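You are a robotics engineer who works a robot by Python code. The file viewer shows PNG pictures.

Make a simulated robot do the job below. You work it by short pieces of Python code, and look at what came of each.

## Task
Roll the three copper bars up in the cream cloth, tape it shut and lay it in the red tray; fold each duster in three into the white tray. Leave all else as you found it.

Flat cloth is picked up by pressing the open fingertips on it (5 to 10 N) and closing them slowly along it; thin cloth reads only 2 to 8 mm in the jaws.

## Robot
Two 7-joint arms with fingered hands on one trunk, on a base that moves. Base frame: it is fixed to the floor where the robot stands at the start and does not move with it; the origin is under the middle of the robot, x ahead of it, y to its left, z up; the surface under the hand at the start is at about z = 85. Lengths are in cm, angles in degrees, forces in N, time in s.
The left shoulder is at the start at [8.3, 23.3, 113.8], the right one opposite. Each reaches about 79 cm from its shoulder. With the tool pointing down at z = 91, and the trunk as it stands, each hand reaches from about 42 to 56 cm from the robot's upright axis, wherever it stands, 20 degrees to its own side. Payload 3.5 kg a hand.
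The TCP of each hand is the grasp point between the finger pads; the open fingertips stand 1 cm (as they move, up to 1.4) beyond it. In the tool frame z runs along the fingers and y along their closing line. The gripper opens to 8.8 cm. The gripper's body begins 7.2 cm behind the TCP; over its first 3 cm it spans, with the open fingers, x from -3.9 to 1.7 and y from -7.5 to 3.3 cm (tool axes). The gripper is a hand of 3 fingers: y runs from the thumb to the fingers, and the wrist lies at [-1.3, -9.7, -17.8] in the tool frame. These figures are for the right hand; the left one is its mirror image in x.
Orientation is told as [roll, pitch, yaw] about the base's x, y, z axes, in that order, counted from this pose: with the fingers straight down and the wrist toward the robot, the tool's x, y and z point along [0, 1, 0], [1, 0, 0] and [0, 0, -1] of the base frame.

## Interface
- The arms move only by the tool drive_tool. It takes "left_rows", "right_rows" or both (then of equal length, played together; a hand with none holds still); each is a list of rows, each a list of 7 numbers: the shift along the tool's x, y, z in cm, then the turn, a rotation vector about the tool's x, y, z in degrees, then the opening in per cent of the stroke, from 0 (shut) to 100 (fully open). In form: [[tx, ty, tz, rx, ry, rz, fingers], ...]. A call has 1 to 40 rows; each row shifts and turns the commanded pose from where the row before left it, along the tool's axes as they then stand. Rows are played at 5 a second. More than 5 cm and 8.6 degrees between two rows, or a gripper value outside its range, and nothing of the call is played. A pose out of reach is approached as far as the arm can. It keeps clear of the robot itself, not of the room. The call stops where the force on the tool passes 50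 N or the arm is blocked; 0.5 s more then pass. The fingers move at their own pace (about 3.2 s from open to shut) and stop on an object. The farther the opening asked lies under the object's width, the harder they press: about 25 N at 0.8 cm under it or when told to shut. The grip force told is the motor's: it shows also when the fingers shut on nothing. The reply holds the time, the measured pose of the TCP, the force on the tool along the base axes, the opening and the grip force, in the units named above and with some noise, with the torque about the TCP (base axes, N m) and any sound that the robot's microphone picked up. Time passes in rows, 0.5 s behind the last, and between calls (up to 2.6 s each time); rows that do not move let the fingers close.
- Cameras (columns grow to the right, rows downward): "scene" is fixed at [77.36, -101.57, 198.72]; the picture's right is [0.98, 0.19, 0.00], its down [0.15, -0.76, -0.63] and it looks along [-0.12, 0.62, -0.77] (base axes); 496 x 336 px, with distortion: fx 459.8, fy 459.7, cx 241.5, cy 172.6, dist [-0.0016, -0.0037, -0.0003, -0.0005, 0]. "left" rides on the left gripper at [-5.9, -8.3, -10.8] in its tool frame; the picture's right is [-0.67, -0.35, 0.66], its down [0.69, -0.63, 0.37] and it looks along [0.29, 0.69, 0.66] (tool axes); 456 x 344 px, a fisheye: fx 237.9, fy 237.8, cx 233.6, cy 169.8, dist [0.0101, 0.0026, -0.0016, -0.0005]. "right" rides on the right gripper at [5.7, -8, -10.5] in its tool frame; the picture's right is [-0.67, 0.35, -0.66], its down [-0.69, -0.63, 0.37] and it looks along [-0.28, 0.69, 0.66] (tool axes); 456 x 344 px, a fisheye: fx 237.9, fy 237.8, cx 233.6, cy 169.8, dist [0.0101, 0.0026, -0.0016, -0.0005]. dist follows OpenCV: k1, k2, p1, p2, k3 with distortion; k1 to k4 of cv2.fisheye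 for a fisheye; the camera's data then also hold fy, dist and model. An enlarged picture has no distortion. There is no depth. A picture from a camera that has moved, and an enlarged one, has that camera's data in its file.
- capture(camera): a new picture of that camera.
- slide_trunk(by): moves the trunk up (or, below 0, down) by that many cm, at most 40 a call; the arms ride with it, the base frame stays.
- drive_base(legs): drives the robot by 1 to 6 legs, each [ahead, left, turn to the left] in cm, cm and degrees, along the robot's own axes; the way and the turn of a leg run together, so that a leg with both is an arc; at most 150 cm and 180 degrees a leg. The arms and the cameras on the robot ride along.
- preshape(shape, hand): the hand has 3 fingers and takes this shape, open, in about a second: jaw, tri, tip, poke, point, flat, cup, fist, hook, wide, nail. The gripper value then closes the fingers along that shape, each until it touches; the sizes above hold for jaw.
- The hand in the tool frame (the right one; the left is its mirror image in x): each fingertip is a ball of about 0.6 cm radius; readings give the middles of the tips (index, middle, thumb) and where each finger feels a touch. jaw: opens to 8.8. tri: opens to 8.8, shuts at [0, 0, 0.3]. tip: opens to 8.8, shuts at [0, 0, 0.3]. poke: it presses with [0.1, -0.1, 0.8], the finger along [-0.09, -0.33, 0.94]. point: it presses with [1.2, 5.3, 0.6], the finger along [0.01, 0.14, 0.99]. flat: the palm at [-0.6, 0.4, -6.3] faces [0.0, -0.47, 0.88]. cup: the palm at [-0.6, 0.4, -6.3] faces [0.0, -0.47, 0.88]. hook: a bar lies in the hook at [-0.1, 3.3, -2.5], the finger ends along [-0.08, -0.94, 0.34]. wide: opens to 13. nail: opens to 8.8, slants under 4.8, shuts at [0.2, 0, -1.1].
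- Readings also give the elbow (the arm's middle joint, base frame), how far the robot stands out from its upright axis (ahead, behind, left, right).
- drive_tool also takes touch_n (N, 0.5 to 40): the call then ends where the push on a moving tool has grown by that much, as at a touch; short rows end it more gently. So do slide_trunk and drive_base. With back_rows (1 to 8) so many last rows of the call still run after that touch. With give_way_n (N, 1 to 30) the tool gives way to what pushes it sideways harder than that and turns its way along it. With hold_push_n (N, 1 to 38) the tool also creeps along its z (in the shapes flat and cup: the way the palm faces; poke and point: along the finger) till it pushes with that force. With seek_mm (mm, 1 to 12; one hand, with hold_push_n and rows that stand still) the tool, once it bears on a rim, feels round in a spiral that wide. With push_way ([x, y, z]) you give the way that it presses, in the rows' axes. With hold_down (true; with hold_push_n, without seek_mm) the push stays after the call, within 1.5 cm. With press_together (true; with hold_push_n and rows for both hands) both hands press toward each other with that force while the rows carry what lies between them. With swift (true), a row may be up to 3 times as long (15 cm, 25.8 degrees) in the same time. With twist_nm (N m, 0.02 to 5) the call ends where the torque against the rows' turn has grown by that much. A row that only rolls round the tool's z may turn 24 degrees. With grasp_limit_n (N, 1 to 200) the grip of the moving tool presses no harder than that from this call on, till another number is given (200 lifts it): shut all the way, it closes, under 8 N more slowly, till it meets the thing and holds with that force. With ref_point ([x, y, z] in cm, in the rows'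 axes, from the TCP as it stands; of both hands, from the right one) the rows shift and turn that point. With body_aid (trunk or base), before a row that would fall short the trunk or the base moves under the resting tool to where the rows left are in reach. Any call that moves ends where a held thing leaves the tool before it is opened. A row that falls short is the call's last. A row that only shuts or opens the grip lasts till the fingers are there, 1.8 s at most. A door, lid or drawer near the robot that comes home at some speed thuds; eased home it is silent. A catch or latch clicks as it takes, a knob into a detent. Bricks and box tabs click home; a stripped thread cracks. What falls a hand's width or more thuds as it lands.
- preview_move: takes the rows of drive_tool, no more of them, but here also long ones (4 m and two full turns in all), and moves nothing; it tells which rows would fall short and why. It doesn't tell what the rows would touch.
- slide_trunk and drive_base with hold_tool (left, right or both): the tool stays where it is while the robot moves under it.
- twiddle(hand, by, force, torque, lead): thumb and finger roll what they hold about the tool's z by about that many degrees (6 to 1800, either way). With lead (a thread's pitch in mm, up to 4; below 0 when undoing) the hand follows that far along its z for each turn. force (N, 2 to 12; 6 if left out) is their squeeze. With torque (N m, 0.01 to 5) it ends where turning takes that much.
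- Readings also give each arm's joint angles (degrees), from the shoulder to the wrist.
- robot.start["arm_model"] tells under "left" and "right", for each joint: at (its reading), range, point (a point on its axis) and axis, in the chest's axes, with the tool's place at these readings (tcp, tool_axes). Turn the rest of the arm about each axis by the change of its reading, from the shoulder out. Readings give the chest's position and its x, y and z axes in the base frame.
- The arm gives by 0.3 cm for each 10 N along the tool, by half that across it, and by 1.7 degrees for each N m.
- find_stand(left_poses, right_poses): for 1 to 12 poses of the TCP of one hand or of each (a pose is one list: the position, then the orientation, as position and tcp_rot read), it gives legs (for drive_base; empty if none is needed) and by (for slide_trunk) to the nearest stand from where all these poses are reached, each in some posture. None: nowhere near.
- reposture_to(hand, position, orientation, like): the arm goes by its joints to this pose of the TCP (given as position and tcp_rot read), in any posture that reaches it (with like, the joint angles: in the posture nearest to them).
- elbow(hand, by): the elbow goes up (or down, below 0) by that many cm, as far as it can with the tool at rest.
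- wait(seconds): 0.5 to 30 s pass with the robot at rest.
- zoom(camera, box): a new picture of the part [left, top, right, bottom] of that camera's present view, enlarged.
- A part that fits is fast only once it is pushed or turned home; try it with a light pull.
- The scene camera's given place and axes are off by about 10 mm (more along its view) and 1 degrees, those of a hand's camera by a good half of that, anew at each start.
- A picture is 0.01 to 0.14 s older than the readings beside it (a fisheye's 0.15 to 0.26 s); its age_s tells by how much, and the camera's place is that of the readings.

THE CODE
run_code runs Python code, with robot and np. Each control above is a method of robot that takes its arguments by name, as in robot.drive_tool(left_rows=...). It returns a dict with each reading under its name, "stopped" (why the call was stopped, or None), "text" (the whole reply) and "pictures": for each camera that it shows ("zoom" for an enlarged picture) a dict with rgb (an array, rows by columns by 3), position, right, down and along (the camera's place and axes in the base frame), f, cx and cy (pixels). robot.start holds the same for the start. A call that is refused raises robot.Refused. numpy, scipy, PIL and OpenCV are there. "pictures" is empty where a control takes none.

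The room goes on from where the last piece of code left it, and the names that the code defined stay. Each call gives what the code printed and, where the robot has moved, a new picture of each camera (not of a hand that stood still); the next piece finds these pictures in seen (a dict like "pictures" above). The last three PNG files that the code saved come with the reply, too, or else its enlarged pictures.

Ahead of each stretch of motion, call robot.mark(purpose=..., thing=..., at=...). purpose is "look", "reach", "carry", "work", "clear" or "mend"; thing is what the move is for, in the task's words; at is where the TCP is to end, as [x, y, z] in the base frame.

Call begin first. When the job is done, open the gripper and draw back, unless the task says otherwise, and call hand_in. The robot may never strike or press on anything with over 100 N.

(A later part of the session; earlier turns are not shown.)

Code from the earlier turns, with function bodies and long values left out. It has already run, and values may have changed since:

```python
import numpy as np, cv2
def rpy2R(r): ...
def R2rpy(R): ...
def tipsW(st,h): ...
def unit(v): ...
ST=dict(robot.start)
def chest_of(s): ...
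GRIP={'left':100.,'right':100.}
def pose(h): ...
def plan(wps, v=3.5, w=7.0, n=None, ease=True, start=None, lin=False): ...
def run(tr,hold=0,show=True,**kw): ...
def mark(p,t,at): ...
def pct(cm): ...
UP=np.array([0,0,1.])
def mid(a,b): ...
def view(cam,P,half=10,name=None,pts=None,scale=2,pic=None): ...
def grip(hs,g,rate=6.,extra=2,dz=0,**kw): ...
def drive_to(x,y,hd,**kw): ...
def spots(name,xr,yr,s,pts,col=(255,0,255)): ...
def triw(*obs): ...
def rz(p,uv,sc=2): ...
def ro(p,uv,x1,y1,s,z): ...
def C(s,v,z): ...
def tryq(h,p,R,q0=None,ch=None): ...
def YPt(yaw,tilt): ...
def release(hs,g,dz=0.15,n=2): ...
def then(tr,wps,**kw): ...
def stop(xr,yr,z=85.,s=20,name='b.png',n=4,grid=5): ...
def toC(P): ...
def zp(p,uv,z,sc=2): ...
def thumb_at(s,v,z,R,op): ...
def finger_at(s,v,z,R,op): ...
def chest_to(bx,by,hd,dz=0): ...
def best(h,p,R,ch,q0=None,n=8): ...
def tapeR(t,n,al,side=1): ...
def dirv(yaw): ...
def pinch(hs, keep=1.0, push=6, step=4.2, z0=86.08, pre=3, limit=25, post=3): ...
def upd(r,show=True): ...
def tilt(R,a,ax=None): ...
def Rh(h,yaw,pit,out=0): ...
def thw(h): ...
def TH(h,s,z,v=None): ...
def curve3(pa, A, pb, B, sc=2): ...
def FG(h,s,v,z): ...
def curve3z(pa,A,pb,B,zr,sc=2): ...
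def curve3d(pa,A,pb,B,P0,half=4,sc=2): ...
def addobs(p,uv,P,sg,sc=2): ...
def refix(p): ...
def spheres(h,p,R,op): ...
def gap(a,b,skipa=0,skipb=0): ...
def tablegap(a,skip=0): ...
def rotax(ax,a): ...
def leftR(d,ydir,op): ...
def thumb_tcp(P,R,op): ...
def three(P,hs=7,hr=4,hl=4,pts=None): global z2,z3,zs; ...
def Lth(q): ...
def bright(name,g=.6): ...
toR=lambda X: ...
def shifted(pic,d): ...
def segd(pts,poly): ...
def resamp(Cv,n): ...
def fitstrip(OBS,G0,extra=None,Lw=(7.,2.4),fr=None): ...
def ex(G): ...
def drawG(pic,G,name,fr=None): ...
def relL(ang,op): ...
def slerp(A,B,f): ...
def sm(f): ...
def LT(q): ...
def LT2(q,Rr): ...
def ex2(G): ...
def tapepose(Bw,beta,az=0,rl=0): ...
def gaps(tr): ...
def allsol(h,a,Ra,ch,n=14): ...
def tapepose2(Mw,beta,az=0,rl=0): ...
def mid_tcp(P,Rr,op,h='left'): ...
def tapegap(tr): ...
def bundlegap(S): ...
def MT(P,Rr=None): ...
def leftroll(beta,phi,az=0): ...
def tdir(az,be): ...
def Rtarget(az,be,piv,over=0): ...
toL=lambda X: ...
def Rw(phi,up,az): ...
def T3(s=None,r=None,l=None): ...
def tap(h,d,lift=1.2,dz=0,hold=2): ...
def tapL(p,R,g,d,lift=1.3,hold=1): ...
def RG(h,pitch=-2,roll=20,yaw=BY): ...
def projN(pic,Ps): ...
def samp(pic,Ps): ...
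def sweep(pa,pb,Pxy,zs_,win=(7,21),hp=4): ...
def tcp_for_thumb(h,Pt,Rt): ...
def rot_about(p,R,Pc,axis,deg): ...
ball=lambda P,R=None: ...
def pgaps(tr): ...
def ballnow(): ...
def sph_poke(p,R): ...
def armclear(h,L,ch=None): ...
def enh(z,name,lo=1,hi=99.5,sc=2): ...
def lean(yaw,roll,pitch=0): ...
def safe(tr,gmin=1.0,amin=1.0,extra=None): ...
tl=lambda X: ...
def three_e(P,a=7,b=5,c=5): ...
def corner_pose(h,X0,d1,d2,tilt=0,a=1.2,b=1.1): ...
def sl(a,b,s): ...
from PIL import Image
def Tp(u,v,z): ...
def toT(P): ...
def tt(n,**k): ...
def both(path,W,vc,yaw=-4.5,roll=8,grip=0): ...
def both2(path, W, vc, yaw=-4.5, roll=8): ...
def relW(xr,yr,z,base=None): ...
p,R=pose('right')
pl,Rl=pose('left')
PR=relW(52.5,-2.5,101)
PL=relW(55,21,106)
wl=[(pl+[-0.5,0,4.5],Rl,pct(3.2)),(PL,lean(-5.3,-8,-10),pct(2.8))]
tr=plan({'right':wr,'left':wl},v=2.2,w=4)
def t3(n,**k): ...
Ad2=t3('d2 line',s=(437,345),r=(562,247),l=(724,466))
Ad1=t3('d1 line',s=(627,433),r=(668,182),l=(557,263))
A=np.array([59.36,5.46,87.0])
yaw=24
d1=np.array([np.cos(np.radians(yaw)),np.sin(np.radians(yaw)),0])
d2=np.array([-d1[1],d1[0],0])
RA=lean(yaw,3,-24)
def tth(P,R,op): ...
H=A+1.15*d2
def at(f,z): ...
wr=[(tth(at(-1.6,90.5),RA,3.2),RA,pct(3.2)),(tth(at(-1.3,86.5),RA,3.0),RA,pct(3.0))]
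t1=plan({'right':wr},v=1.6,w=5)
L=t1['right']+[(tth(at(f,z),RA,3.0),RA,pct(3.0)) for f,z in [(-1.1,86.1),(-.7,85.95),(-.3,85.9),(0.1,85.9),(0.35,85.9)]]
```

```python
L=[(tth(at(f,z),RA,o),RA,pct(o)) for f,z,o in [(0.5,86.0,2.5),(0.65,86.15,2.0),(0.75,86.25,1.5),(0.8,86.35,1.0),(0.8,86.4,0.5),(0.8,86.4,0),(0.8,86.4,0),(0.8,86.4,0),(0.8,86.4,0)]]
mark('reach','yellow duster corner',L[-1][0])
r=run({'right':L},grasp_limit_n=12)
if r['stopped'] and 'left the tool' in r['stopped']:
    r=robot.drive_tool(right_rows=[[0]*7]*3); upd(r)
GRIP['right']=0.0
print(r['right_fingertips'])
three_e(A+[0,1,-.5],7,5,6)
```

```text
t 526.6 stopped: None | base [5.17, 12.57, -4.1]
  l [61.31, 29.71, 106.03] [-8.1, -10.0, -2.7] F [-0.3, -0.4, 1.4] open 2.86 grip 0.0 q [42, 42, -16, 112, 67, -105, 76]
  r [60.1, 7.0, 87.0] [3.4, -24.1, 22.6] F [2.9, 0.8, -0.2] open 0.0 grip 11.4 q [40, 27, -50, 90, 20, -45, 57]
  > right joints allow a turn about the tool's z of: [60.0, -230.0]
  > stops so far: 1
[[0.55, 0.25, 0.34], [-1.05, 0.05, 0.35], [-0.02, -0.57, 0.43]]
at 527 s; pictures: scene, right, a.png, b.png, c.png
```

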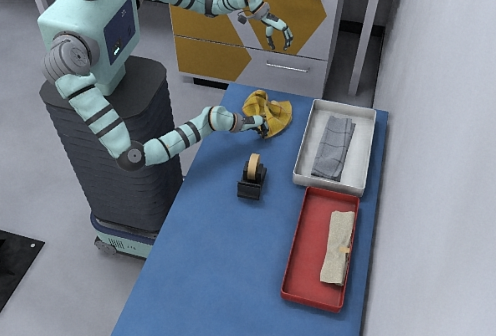

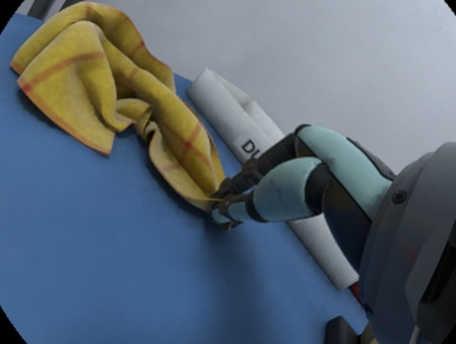

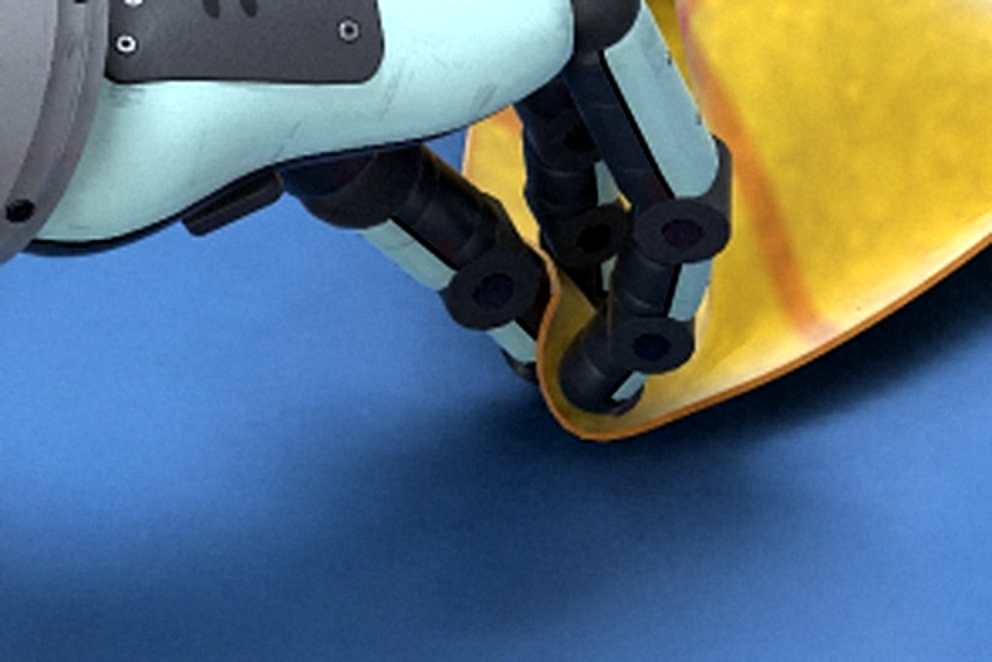

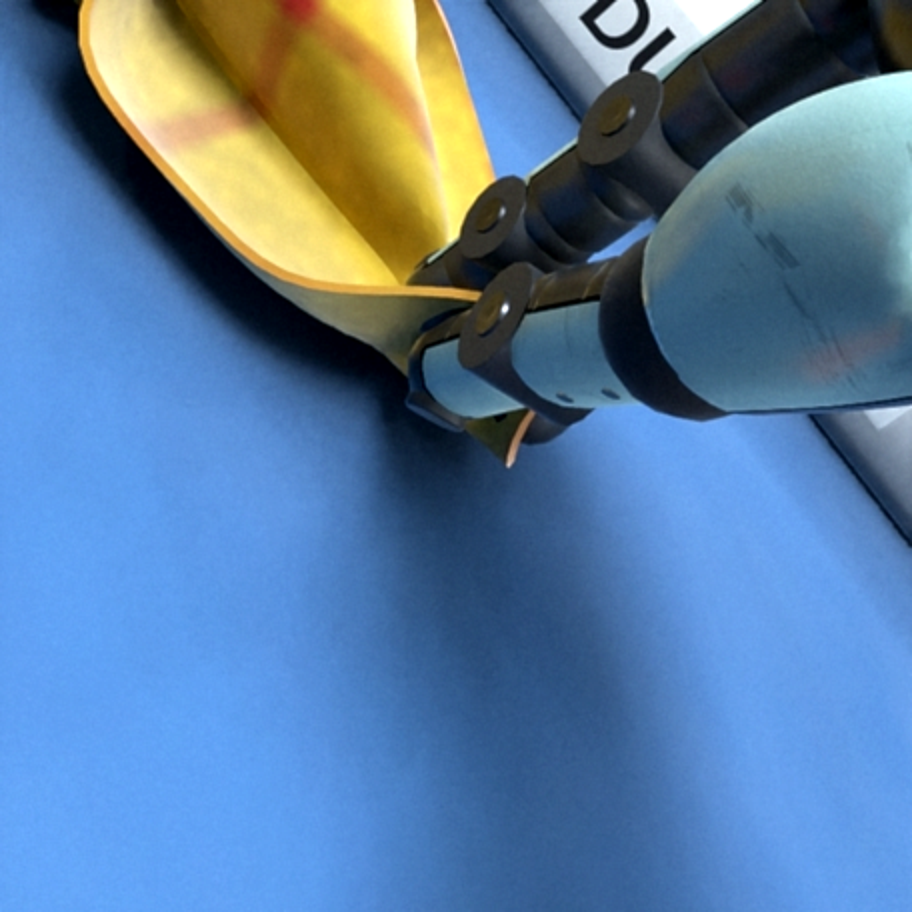

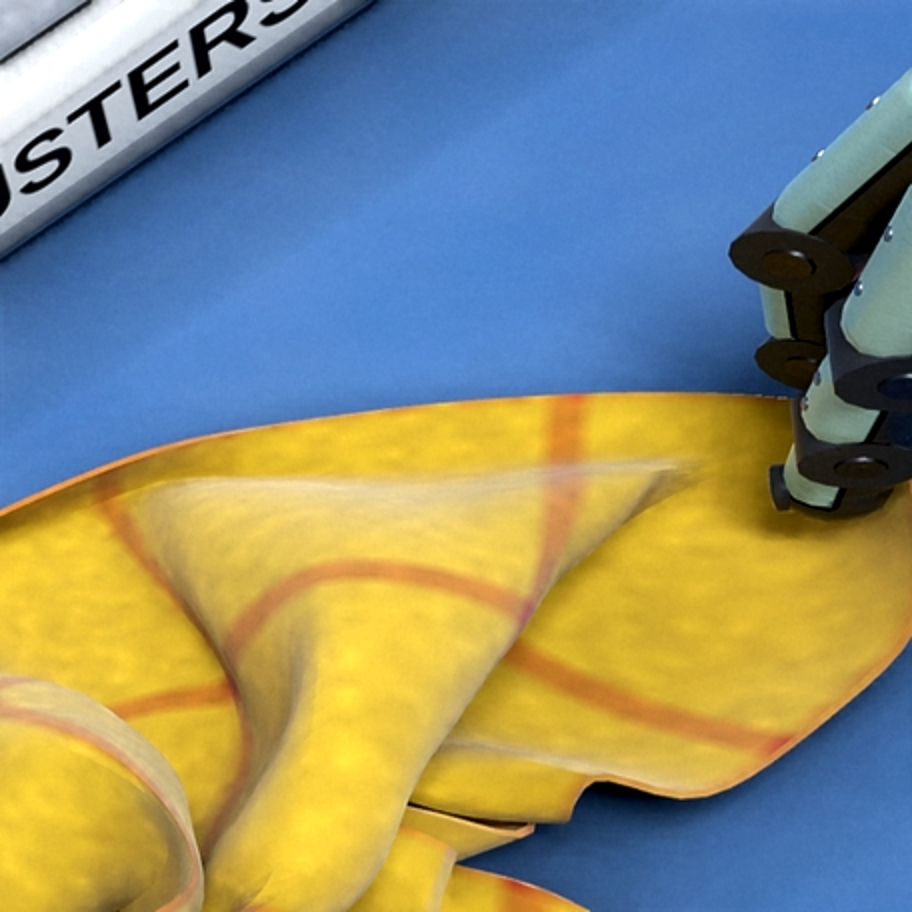

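```python
p,R=pose('right'); pl,Rl=pose('left')
PR=np.array([60.0,3.5,123.0]); RR=rpy2R([8.3,-18,-4.9])
wr=[(np.array([60,8.5,96.0]),slerp(R,RR,.25),0),(np.array([60,7,110.0]),slerp(R,RR,.65),0),(PR,RR,0)]
PL=np.array([56.0,24.0,102.0]); RLp=rpy2R([-50,-32,6])
wl=[(pl+[0,0.5,0],slerp(Rl,RLp,.2),pct(2.7)),(np.array([58.5,28.5,104.0]),slerp(Rl,RLp,.6),pct(2.7)),(PL,RLp,pct(2.7))]
tr=plan({'right':wr,'left':wl},v=1.9,w=4)
mark('carry','yellow duster',PR)
if safe(tr,gmin=.1):
    r=run(tr,hold=4)
    three_e(np.array([60,4,104]),26,17,17)
```

```text
preview(21 rows): every row is in reach
left fingertips at the last pose, as now bent (base frame): [[57.7, 23.6, 103.2], [58.1, 24.6, 102.3], [54.3, 23.7, 100.8]]
right fingertips at the last pose, as now bent (base frame): [[60.4, 4.3, 122.8], [60.1, 2.6, 122.5], [59.8, 3.8, 122.5]]
gaps [14.3 15.2  1.6] arm {'right': (array([9.3, 8.6]), np.float64(0.01)), 'left': (array([14.1, 31.9]), np.float64(0.01))} OK
t 532.2 stopped: None | base [5.17, 12.57, -4.1]
  l [56.0, 24.02, 102.01] [-50.1, -32.1, 5.9] F [1.6, 1.1, -1.0] open 2.86 grip 0.1 q [9, 26, -8, 121, 46, -41, 46]
  r [60.1, 3.64, 122.93] [7.7, -17.9, -4.8] F [0.7, 0.0, -0.6] open 0.0 grip 11.6 q [72, 16, -16, 103, 68, -138, 95]
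  > left joints allow a turn about the tool's z of: [280.0, -50.0]
  > right joints allow a turn about the tool's z of: [40.0, -150.0]
  > stops so far: 1
at 533 s; pictures: scene, right, left, a.png, b.png, c.png
```

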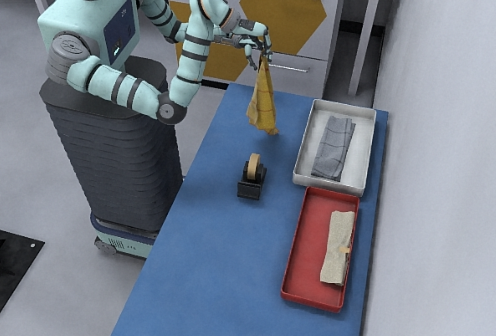

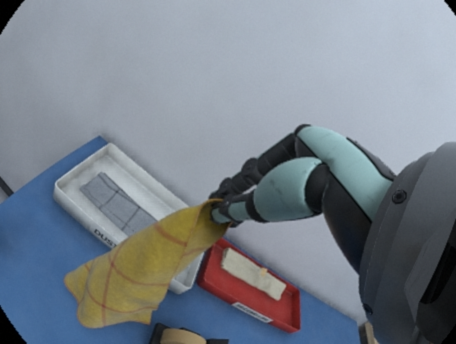

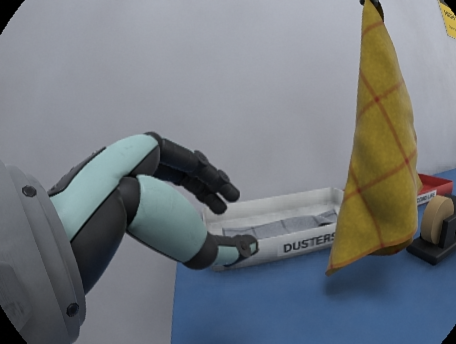

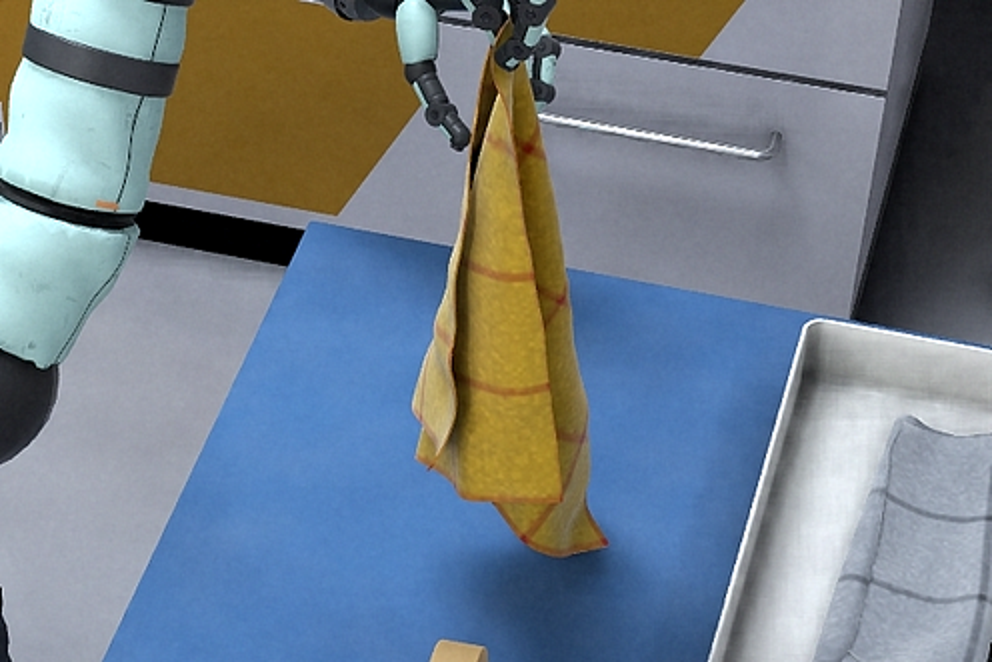

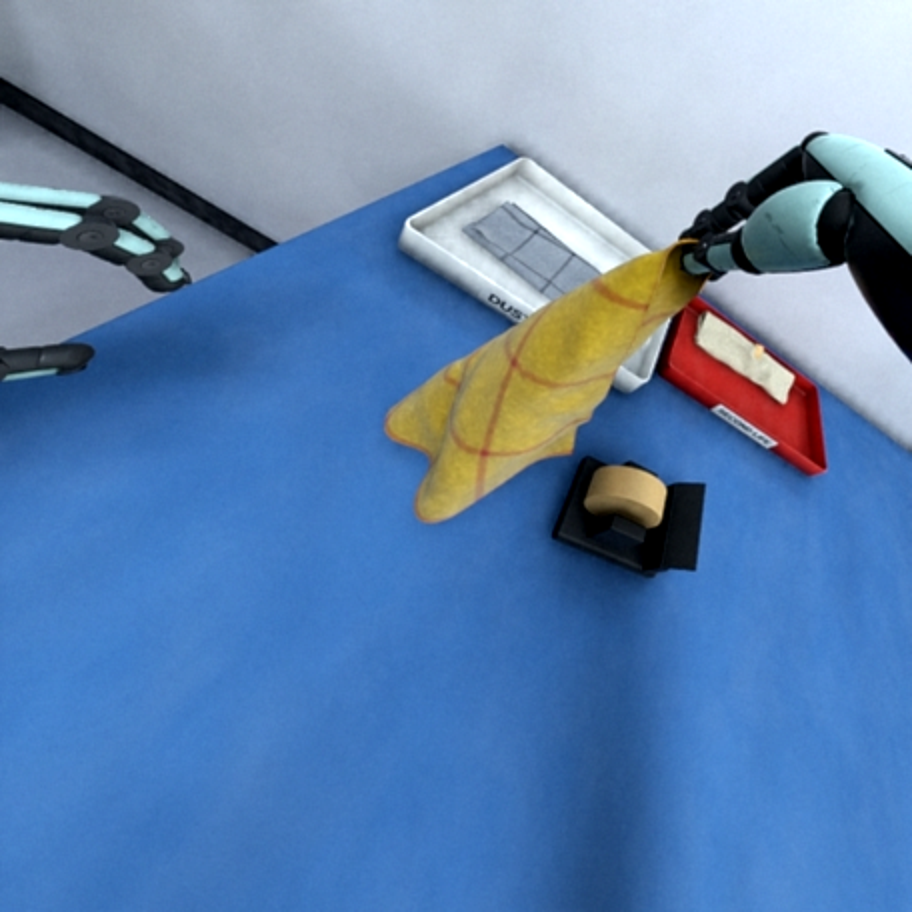

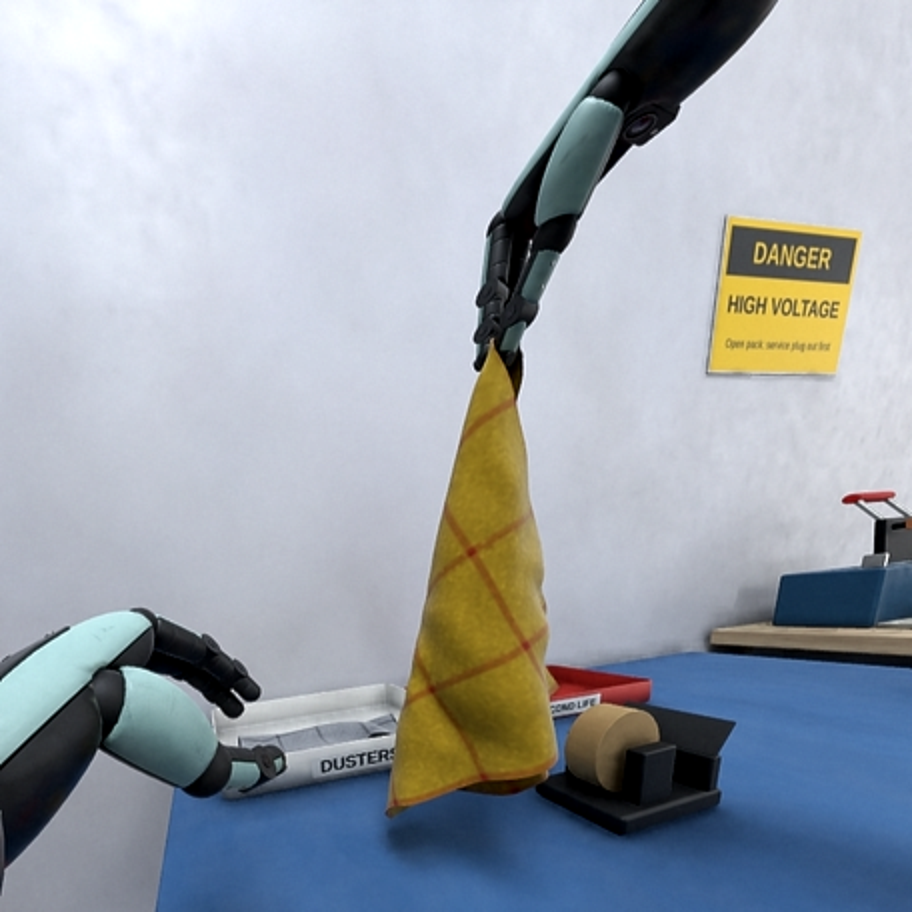

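```python
three_e(np.array([60,3,106]),24,11,17)
zs=view('scene',np.array([60,3,107]),24,'a.png')
z=robot.zoom(camera='scene',box=[232,50,292,140])['pictures']['zoom']; print(z['rgb'].shape)
zs=z
Image.fromarray(enh(z['rgb']) if False else z['rgb']).resize((z['rgb'].shape[1]*2,z['rgb'].shape[0]*2),Image.LANCZOS).save('a.png')
```

```text
(331, 496, 3)
at 536 s; pictures: b.png, c.png, a.png
```

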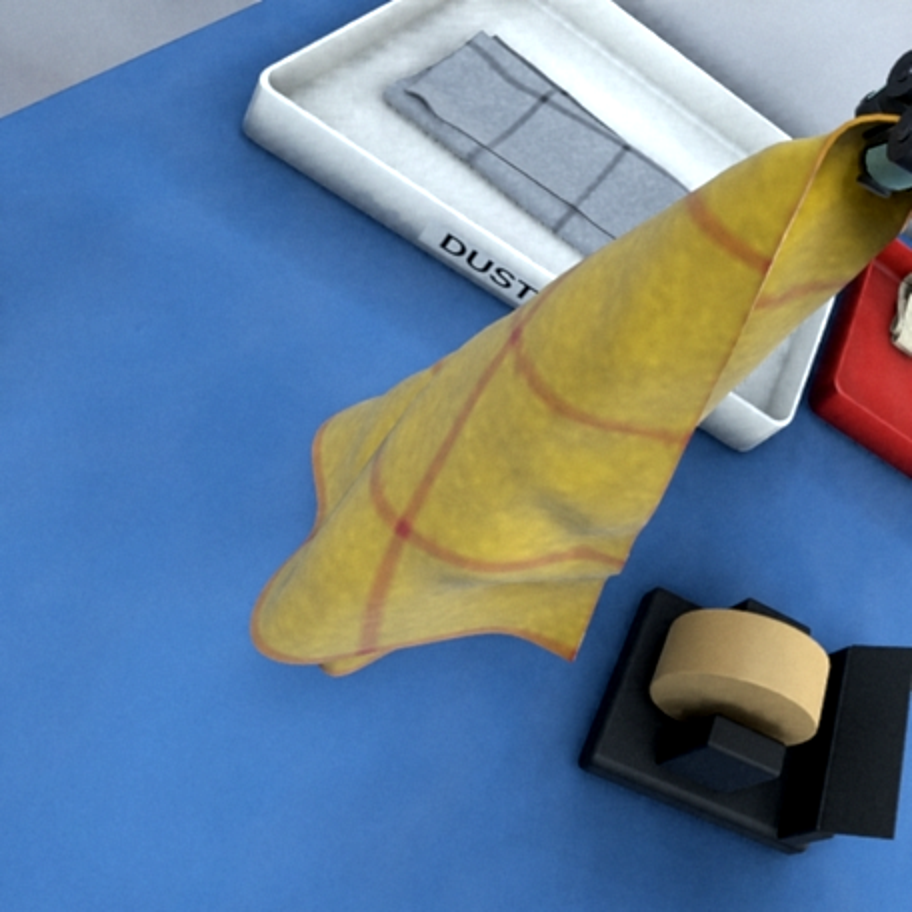

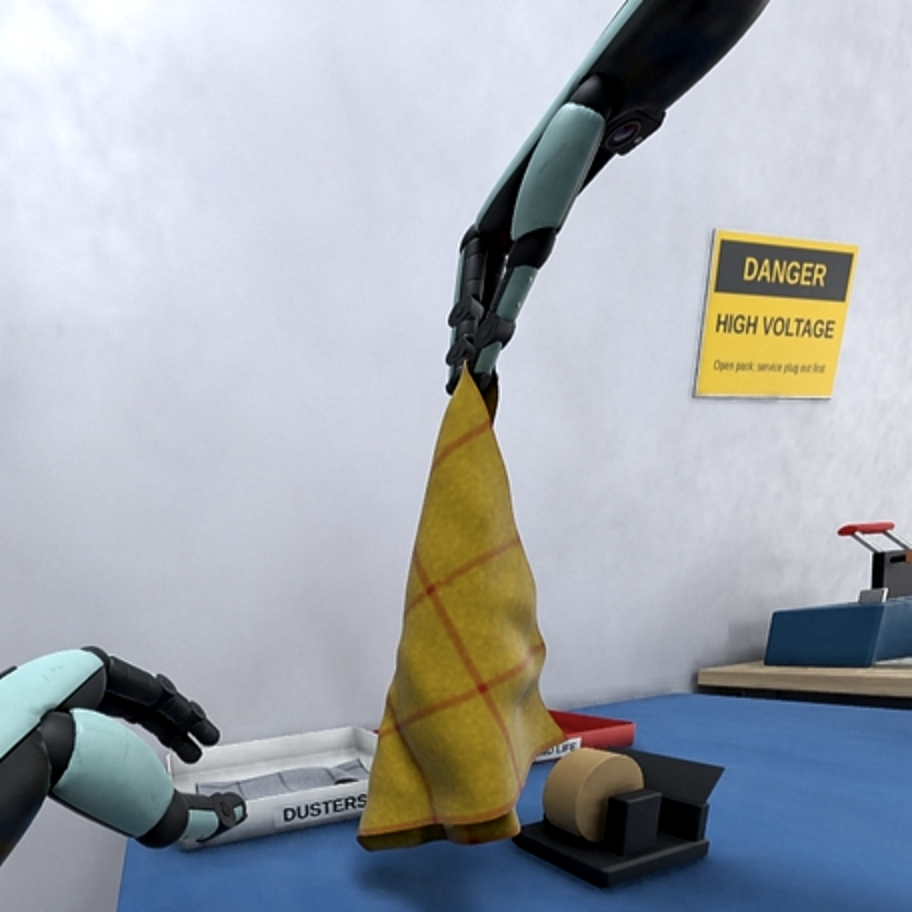

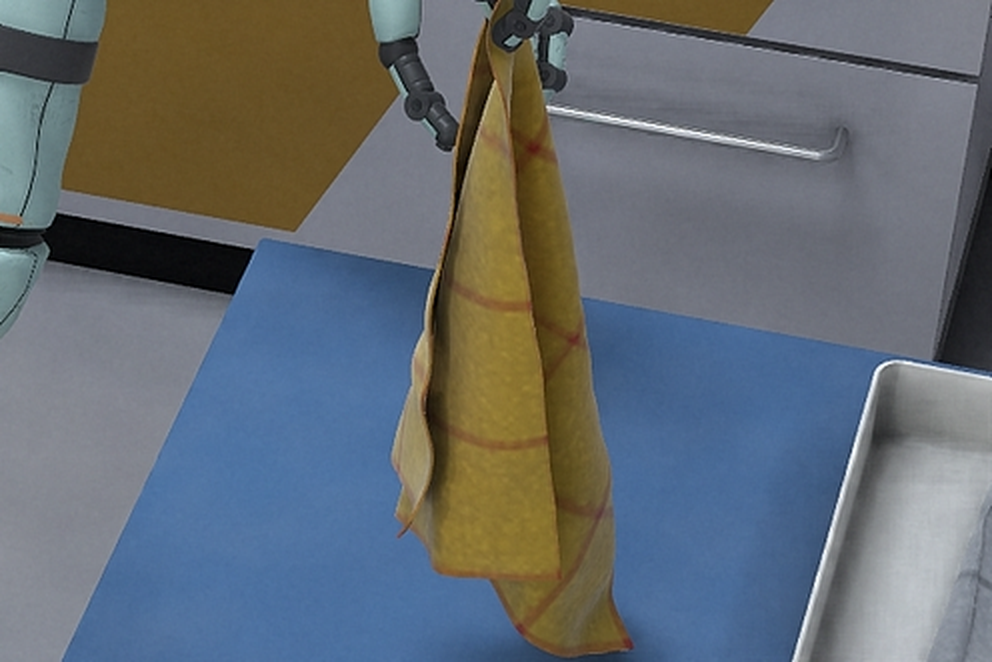

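```python
D0=t3('D',s=(402,537),r=(574,659),l=(568,741))
t3('D rl',r=(574,659),l=(568,741))
D3=t3('hem3',r=(625,565),l=(545,647))
D2=t3('hem2',r=(690,438),l=(519,540))
D1=t3('hem1',r=(768,268),l=(492,421))
Dl=t3('low1',r=(367,653),l=(519,800))
Dg=t3('g',r=(403,527),l=(483,688))
Dg2=t3('g2',r=(515,340),l=(430,590))
print(pose('right')[0])
print([ (np.round(j['range'],0)) for j in robot.start['arm_model']['right']['joints']] if 'joints' in robot.start['arm_model']['right'] else robot.start['arm_model']['right'].keys())
```

```text
D [58.13 -1.71 98.38] [1.83 1.08 0.96]
D rl [56.87 -1.31 98.93] [0. 0.]
hem3 [ 57.49   0.4  105.53] [0. 0.]
hem2 [ 58.07   2.29 112.41] [0.01 0.01]
hem1 [ 58.42   4.36 119.2 ] [0.01 0.01]
low1 [55.83  4.54 96.34] [0.01 0.01]
g [ 56.84   6.46 103.65] [0.01 0.01]
g2 [ 59.6    7.34 109.95] [0.1 0.1]
[ 60.1    3.64 122.93]
dict_keys(['at', 'range', 'point', 'axis', 'slides', 'tcp', 'tool_axes'])
at 536 s; pictures: none, as the robot has not moved
```

```python
import time
from scipy.spatial.transform import Rotation as Rot
D0=np.array([56.87,-1.31,98.93]); dU=unit(D3-D0); dL=unit(Dl-D0)
p,R=pose('right')
rng={h:np.array(robot.start['arm_model'][h]['range']) for h in ('left','right')}
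print(rng['right'].T)
def Rz(a): return Rot.from_euler('z',a,degrees=True).as_matrix()
def cpose(h,X0,d1,d2,t,a=1.2,b=1.2):
    d2=unit(d2); d1=unit(d1-(d1@d2)*d2); t=np.radians(t)
    z=np.cos(t)*d2-np.sin(t)*d1; x=np.cos(t)*d1+np.sin(t)*d2
    if h=='left': x=-x
    y=np.cross(z,x); R=np.c_[x,y,z]
    return X0+a*d1+b*d2-0.3*z,R
def margin(h,q): return np.min(np.minimum(q-rng[h][:,0],rng[h][:,1]-q))
ch=chest_of(ST)
t0=time.time()
for (xr,yr) in [(48,-8),(55,-8),(48,2)]:
  P=relW(xr,yr,123)
  for psi in (90,120,150,180):
    Rr=Rz(psi)@R
    b=best('right',P,Rr,ch,q0=np.array(ST['right_joint angles']),n=3)
    s=f"{xr},{yr} psi {psi} R err {b[1]:.1f} m {margin('right',b[0]):.0f} q{b[0].astype(int)} |"
    for t in (0,25):
        Tl,Rl_=cpose('left',P+Rz(psi)@(D0-p),Rz(psi)@dU,Rz(psi)@dL,t)
        c=best('left',Tl,Rl_,ch,q0=np.array(ST['left_joint angles']),n=3)
        s+=f" t{t}: {c[1]:.1f} m {margin('left',c[0]):.0f}"
    print(s)
    if time.time()-t0>40: break
```

```text
[[ -66.  -23. -147.    2. -164. -164. -172.]
 [ 170.  147.  147.  144.  164.  164.  172.]]
Traceback (most recent call last):
  File "code267", line 25, in <module>
    c=best('left',Tl,Rl_,ch,q0=np.array(ST['left_joint angles']),n=3)
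  File "code37", line 9, in best
    q2,e2=tryq(h,p,R,q0+rng.normal(0,25,7),ch)
                        ^^^^^^^^^^
AttributeError: 'dict' object has no attribute 'normal'
at 536 s; pictures: none, as the robot has not moved
```

```python
JR=rng; rng=np.random.default_rng(0)
def margin(h,q): return np.min(np.minimum(q-JR[h][:,0],JR[h][:,1]-q))
t0=time.time()
for (xr,yr) in [(48,-8),(55,-8),(48,2)]:
  P=relW(xr,yr,123)
  for psi in (90,120,150,180):
    Rr=Rz(psi)@R
    b=best('right',P,Rr,ch,q0=np.array(ST['right_joint angles']),n=3)
    s=f"{xr},{yr} psi {psi} R err {b[1]:.1f} m {margin('right',b[0]):.0f} q{b[0].astype(int)} |"
    for t in (0,25):
        Tl,Rl_=cpose('left',P+Rz(psi)@(D0-p),Rz(psi)@dU,Rz(psi)@dL,t)
        c=best('left',Tl,Rl_,ch,q0=np.array(ST['left_joint angles']),n=3)
        s+=f" t{t}: {c[1]:.1f} m {margin('left',c[0]):.0f} {c[0].astype(int)}"
    print(s)
    if time.time()-t0>40: break
```

```text
48,-8 psi 90 R err 0.0 m 21 q[  71   28   -5   80  143 -131   20] | t0: 6.5 m 3 [  81   -3   14    5  108 -119    2] t25: 2.5 m 18 [  79   -2  -16   20  118 -107   -9]
48,-8 psi 120 R err 4.6 m 3 q[  80   32  -24   61  161 -132   -8] | t0: 0.0 m 21 [ 68   7 -32  27 143 -87   1] t25: 0.0 m 40 [ 64  17 -41  59 115 -69  12]
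48,-8 psi 150 R err 12.0 m 3 q[  89   17  -13   43  161 -161   -9] | t0: 0.0 m 42 [ 42  19 -30  81  96 -46  33] t25: 0.0 m 38 [ 45  15 -28  90  66 -68  56]
48,-8 psi 180 R err 18.4 m 3 q[  90   34  -48   59  161 -145  -53] | t0: 0.0 m 19 [ 19  -4 -16 105  35 -53  65] t25: 0.0 m 14 [ 27  -9 -18 107  24 -84  76]
55,-8 psi 90 R err 0.0 m 26 q[  82   25   -5   53  138 -133    4] | t0: 11.3 m 11 [  74    6  -42   25  153 -100    0] t25: 7.3 m 15 [ 81   8 -55  25 149 -88 -17]
55,-8 psi 120 R err 2.7 m 3 q[ 106   19  -16    5  161 -161  -17] | t0: 4.4 m 18 [ 73  -3  30  20  86 -97   4] t25: 1.1 m 18 [ 77  -1   9  20  84 -86  -6]
55,-8 psi 150 R err 29.8 m 3 q[ 123  -20  104   89  -58 -161  169] | t0: 0.0 m 36 [ 54  13 -26  55 110 -51  16] t25: 0.0 m 36 [ 56  13 -27  69  74 -60  42]
55,-8 psi 180 R err 23.0 m 3 q[ 119  -20   97   75  -62 -161  169] | t0: 0.0 m 22 [ 32  -1 -13  88  40 -46  62] t25: 0.0 m 18 [ 39  -5 -14  90  26 -76  73]
48,2 psi 90 R err 0.0 m 36 q[  76   16   -8   76  128 -123   17] | t0: 5.7 m 4 [  72   10  -35   22  160 -129   13] t25: 0.3 m 3 [  83    8  -52    9  161 -115  -16]
48,2 psi 120 R err 0.1 m 3 q[  91   11   -9   43  161 -154    8] | t0: 0.0 m 14 [ 61  21 -34  41 150 -92   6] t25: 0.0 m 39 [ 59  30 -40  68 125 -74  10]
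48,2 psi 150 R err 14.7 m 3 q[ 126   -4  -23    5  161 -161  -49] | t0: 0.0 m 52 [ 38  31 -27  85 112 -51  25] t25: 0.0 m 48 [ 41  31 -27  96  81 -65  50]
48,2 psi 180 R err 29.3 m 3 q[ 141  -20  126   84  -64 -161  169] | t0: 0.0 m 34 [ 17  13 -11 110  53 -53  64] t25: 0.0 m 29 [ 24   8 -13 115  41 -86  76]
at 536 s; pictures: none, as the robot has not moved
```

```python
def sideR(phi,t,pt=0):
    e=np.array([np.cos(np.radians(phi)),np.sin(np.radians(phi)),0]); t=np.radians(t)
    z=np.cos(t)*e-np.sin(t)*UP; x=-(np.cos(t)*UP+np.sin(t)*e); y=np.cross(z,x)
    R=np.c_[x,y,z]
    return R@Rot.from_euler('x',pt,degrees=True).as_matrix()
print(R2rpy(sideR(-94,90)),R2rpy(sideR(-53,20)))
t0=time.time()
for (xr,yr) in [(55,-6),(55,-18),(62,-10)]:
  P=relW(xr,yr,123)
  for t in (15,35):
    s=f"{xr},{yr} t{t}:"
    for phi in (-70,-50,-30,-10):
        b=best('right',P,sideR(phi,t),ch,q0=np.array(ST['right_joint angles']),n=2)
        s+=f" phi{phi} e{b[1]:.1f} m{margin('right',b[0]):.0f} {b[0].astype(int)}"
    print(s)
  s='   left:'
  for phi in (-70,-50,-30,-10):
        b=best('left',P-[0,0,25],sideR(phi,20),ch,q0=np.array(ST['left_joint angles']),n=2)
        s+=f" phi{phi} e{b[1]:.1f} m{margin('left',b[0]):.0f} {b[0].astype(int)}"
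  print(s)
  if time.time()-t0>40: break
```

```text
[-0.  0. -4.] [-70.   0.  37.]
55,-6 t15: phi-70 e0.0 m3 [  86   18  -54   92   69 -161   66] phi-50 e0.0 m34 [  83   30  -55  108   55 -130   42] phi-30 e0.0 m26 [  77   41  -49  118   47 -100   18] phi-10 e0.0 m24 [ 69  49 -42 120  50 -69  -8]
55,-6 t35: phi-70 e0.0 m3 [  85   18  -42   91   80 -161   73] phi-50 e0.0 m30 [  80   25  -38  104   68 -134   42] phi-30 e0.0 m34 [  74   32  -33  110   68 -111   17] phi-10 e0.0 m34 [ 69  37 -26 110  77 -92 -10]
   left: phi-70 e0.0 m4 [ 20 -19  -9  94  16 -46  70] phi-50 e0.0 m3 [ 18 -20 -21  92 -29 -49 117] phi-30 e0.0 m3 [ 26 -20 -30  82 -44 -75 157] phi-10 e3.8 m3 [ 33 -20 -32  77 -38 -95 169]
55,-18 t15: phi-70 e0.0 m13 [  77   38  -49  109   65 -151   55] phi-50 e0.0 m23 [  70   48  -43  121   51 -118   28] phi-30 e0.0 m18 [ 60  56 -32 126  50 -86   2] phi-10 e0.0 m22 [ 51  62 -22 122  65 -57 -30]
55,-18 t35: phi-70 e0.0 m7 [  73   31  -31  106   76 -157   58] phi-50 e0.0 m29 [  67   39  -25  115   70 -129   29] phi-30 e0.0 m27 [  61   43  -16  117   75 -108    2] phi-10 e0.0 m32 [ 56  46  -8 112  90 -94 -25]
   left: phi-70 e0.0 m3 [ 32 -20 -23  75 -13 -39 106] phi-50 e0.0 m3 [ 39 -20 -36  67 -34 -63 155] phi-30 e3.6 m3 [ 45 -20 -41  64 -27 -84 169] phi-10 e9.3 m3 [ 44 -20 -40  67 -24 -93 169]
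62,-10 t15: phi-70 e0.0 m35 [  89   25  -59   81   51 -129   45] phi-50 e0.0 m46 [  83   35  -55   98   44 -107   27] phi-30 e0.0 m38 [ 75  44 -48 106  42 -80   5] phi-10 e0.0 m39 [ 70  52 -42 105  54 -52 -24]
62,-10 t35: phi-70 e0.0 m35 [  87   23  -43   79   59 -129   46] phi-50 e0.0 m52 [  81   30  -39   91   58 -112   24] phi-30 e0.0 m47 [ 74  36 -31  97  64 -94   0] phi-10 e0.0 m50 [ 70  39 -25  94  80 -81 -28]
   left: phi-70 e0.0 m3 [ 38 -20  -1  71  10 -36  71] phi-50 e0.0 m3 [ 38 -20 -15  68 -36 -45 131] phi-30 e0.5 m3 [ 48 -20 -25  55 -40 -73 169] phi-10 e6.0 m3 [ 50 -20 -25  58 -32 -86 169]
at 536 s; pictures: none, as the robot has not moved
```

```python
PR=relW(58,-2,124.0); RR=sideR(-58,27)
tr=plan({'right':[(PR,RR,0)]},v=1.5,w=4)
print(best('right',PR,RR,ch,q0=np.array(ST['right_joint angles']),n=2), R2rpy(RR))
mark('work','yellow duster: present its next corner',PR)
if safe(tr):
    r=run(tr,hold=5)
    three_e(np.array([62,6,106]),26,17,17)
```

```text
(array([  90.,   19.,  -50.,   86.,   60., -131.,   46.]), np.float64(0.0), array([ 39., -11., 122.])) [-63.   0.  32.]
preview(21 rows): every row is in reach
right fingertips at the last pose, as now bent (base frame): [[63.0, 6.5, 123.3], [63.2, 5.6, 124.9], [62.6, 5.9, 123.8]]
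gaps [18.8 15.2 36.6] arm {'right': (array([23.2, 23.4]), np.float64(0.02))} OK
t 542.1 stopped: None | base [5.17, 12.57, -4.1]
  l [56.0, 24.05, 102.0] [-50.1, -32.1, 5.9] F [-0.1, 0.5, -2.4] open 2.86 grip 0.0 q [9, 26, -8, 120, 46, -40, 46]
  r [62.84, 6.43, 124.07] [-62.6, -0.4, 32.2] F [2.4, 1.7, 1.2] open 0.0 grip 11.8 q [90, 18, -49, 88, 60, -132, 46]
  > right joints allow a turn about the tool's z of: [100.0, -90.0]
  > stops so far: 1
at 543 s; pictures: scene, right, a.png, b.png, c.png
```

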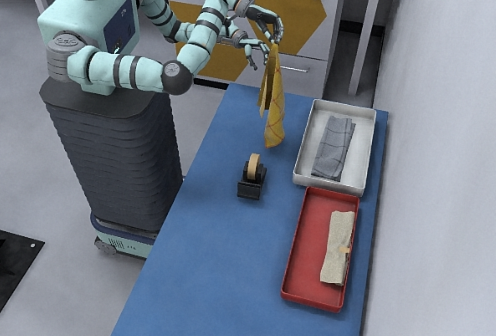

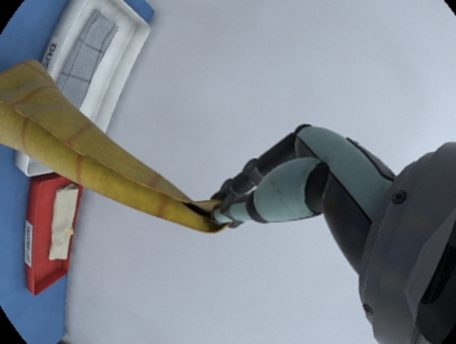

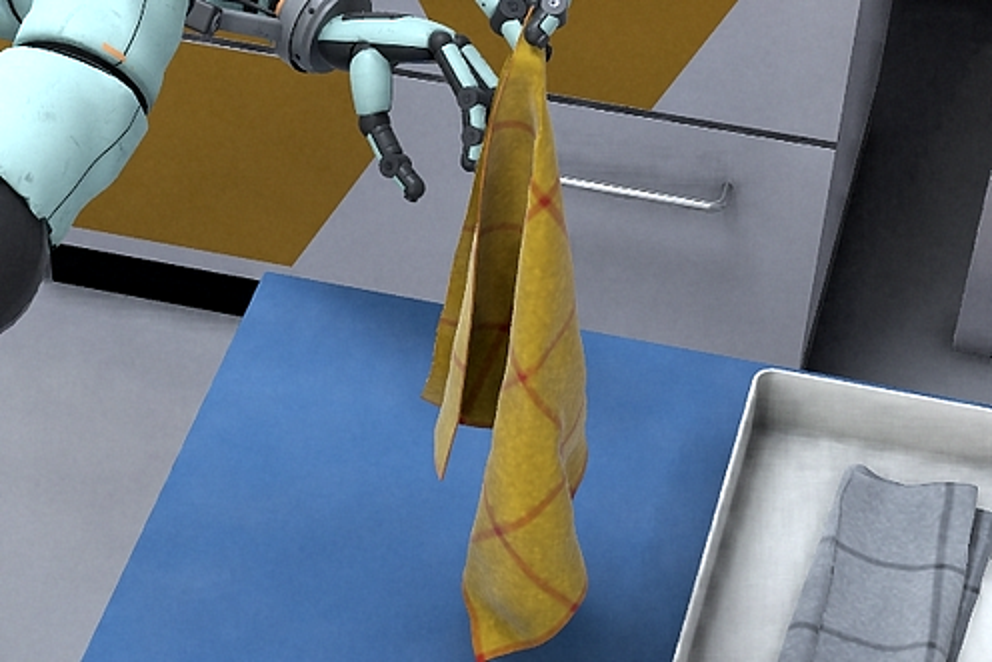

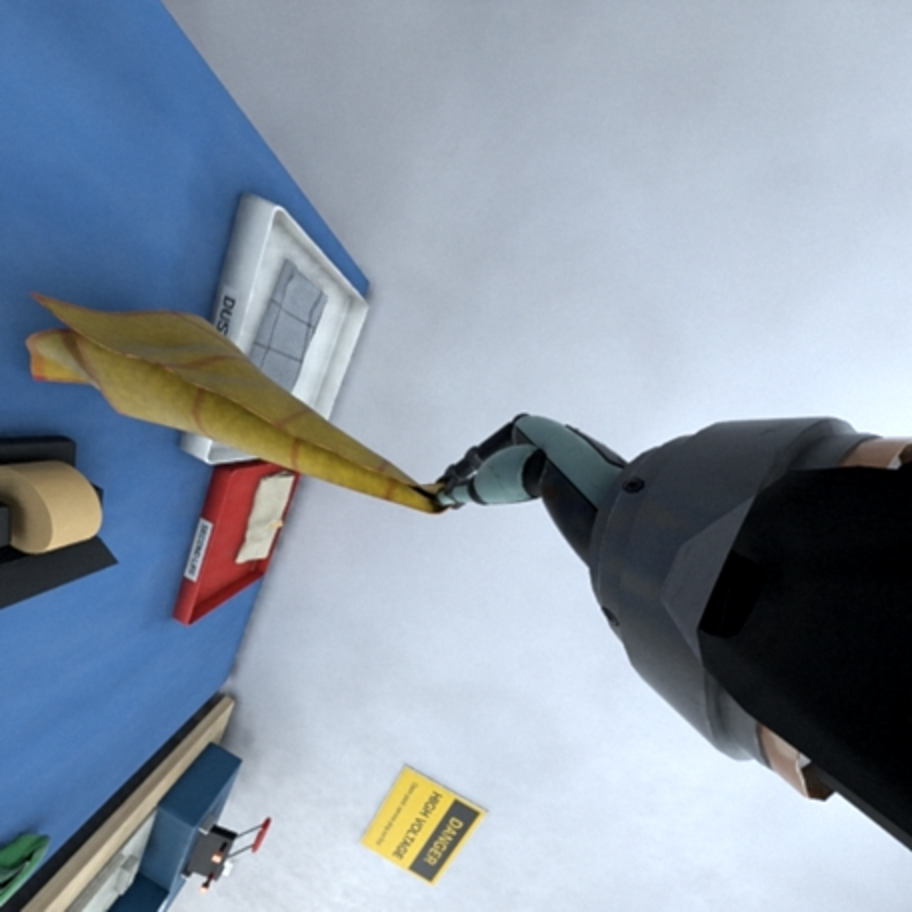

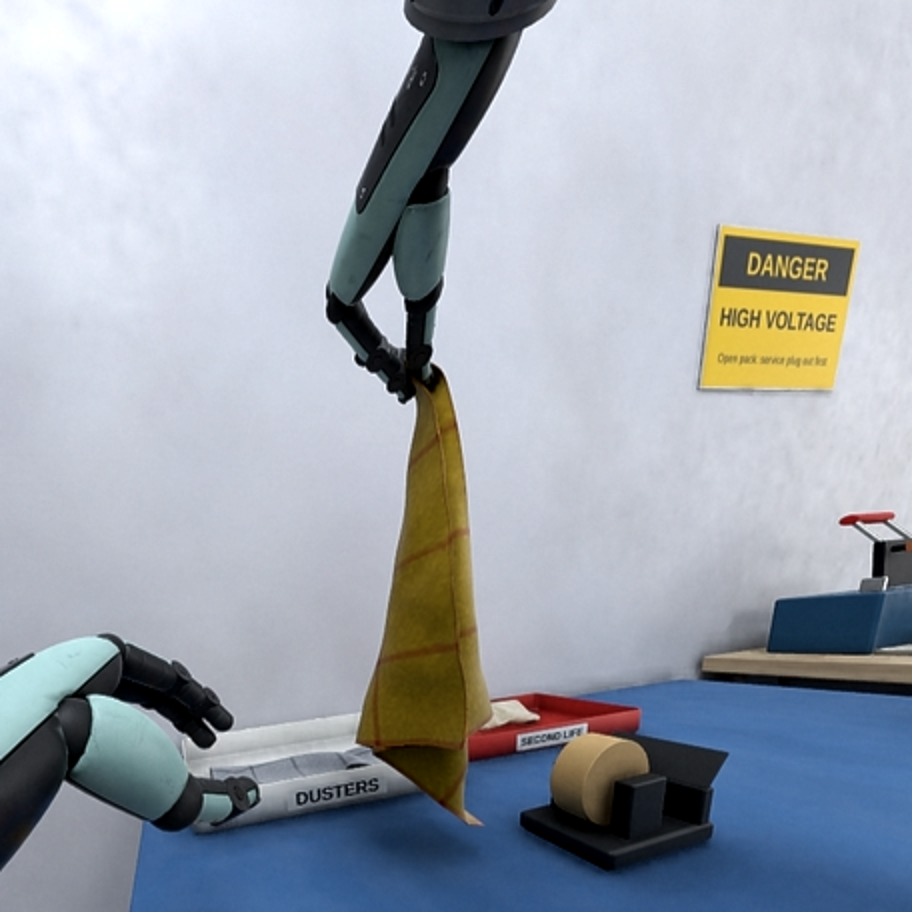

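```python
three_e(np.array([60,8,101]),14,9,9)
```

```text
at 544 s; pictures: a.png, b.png, c.png
```

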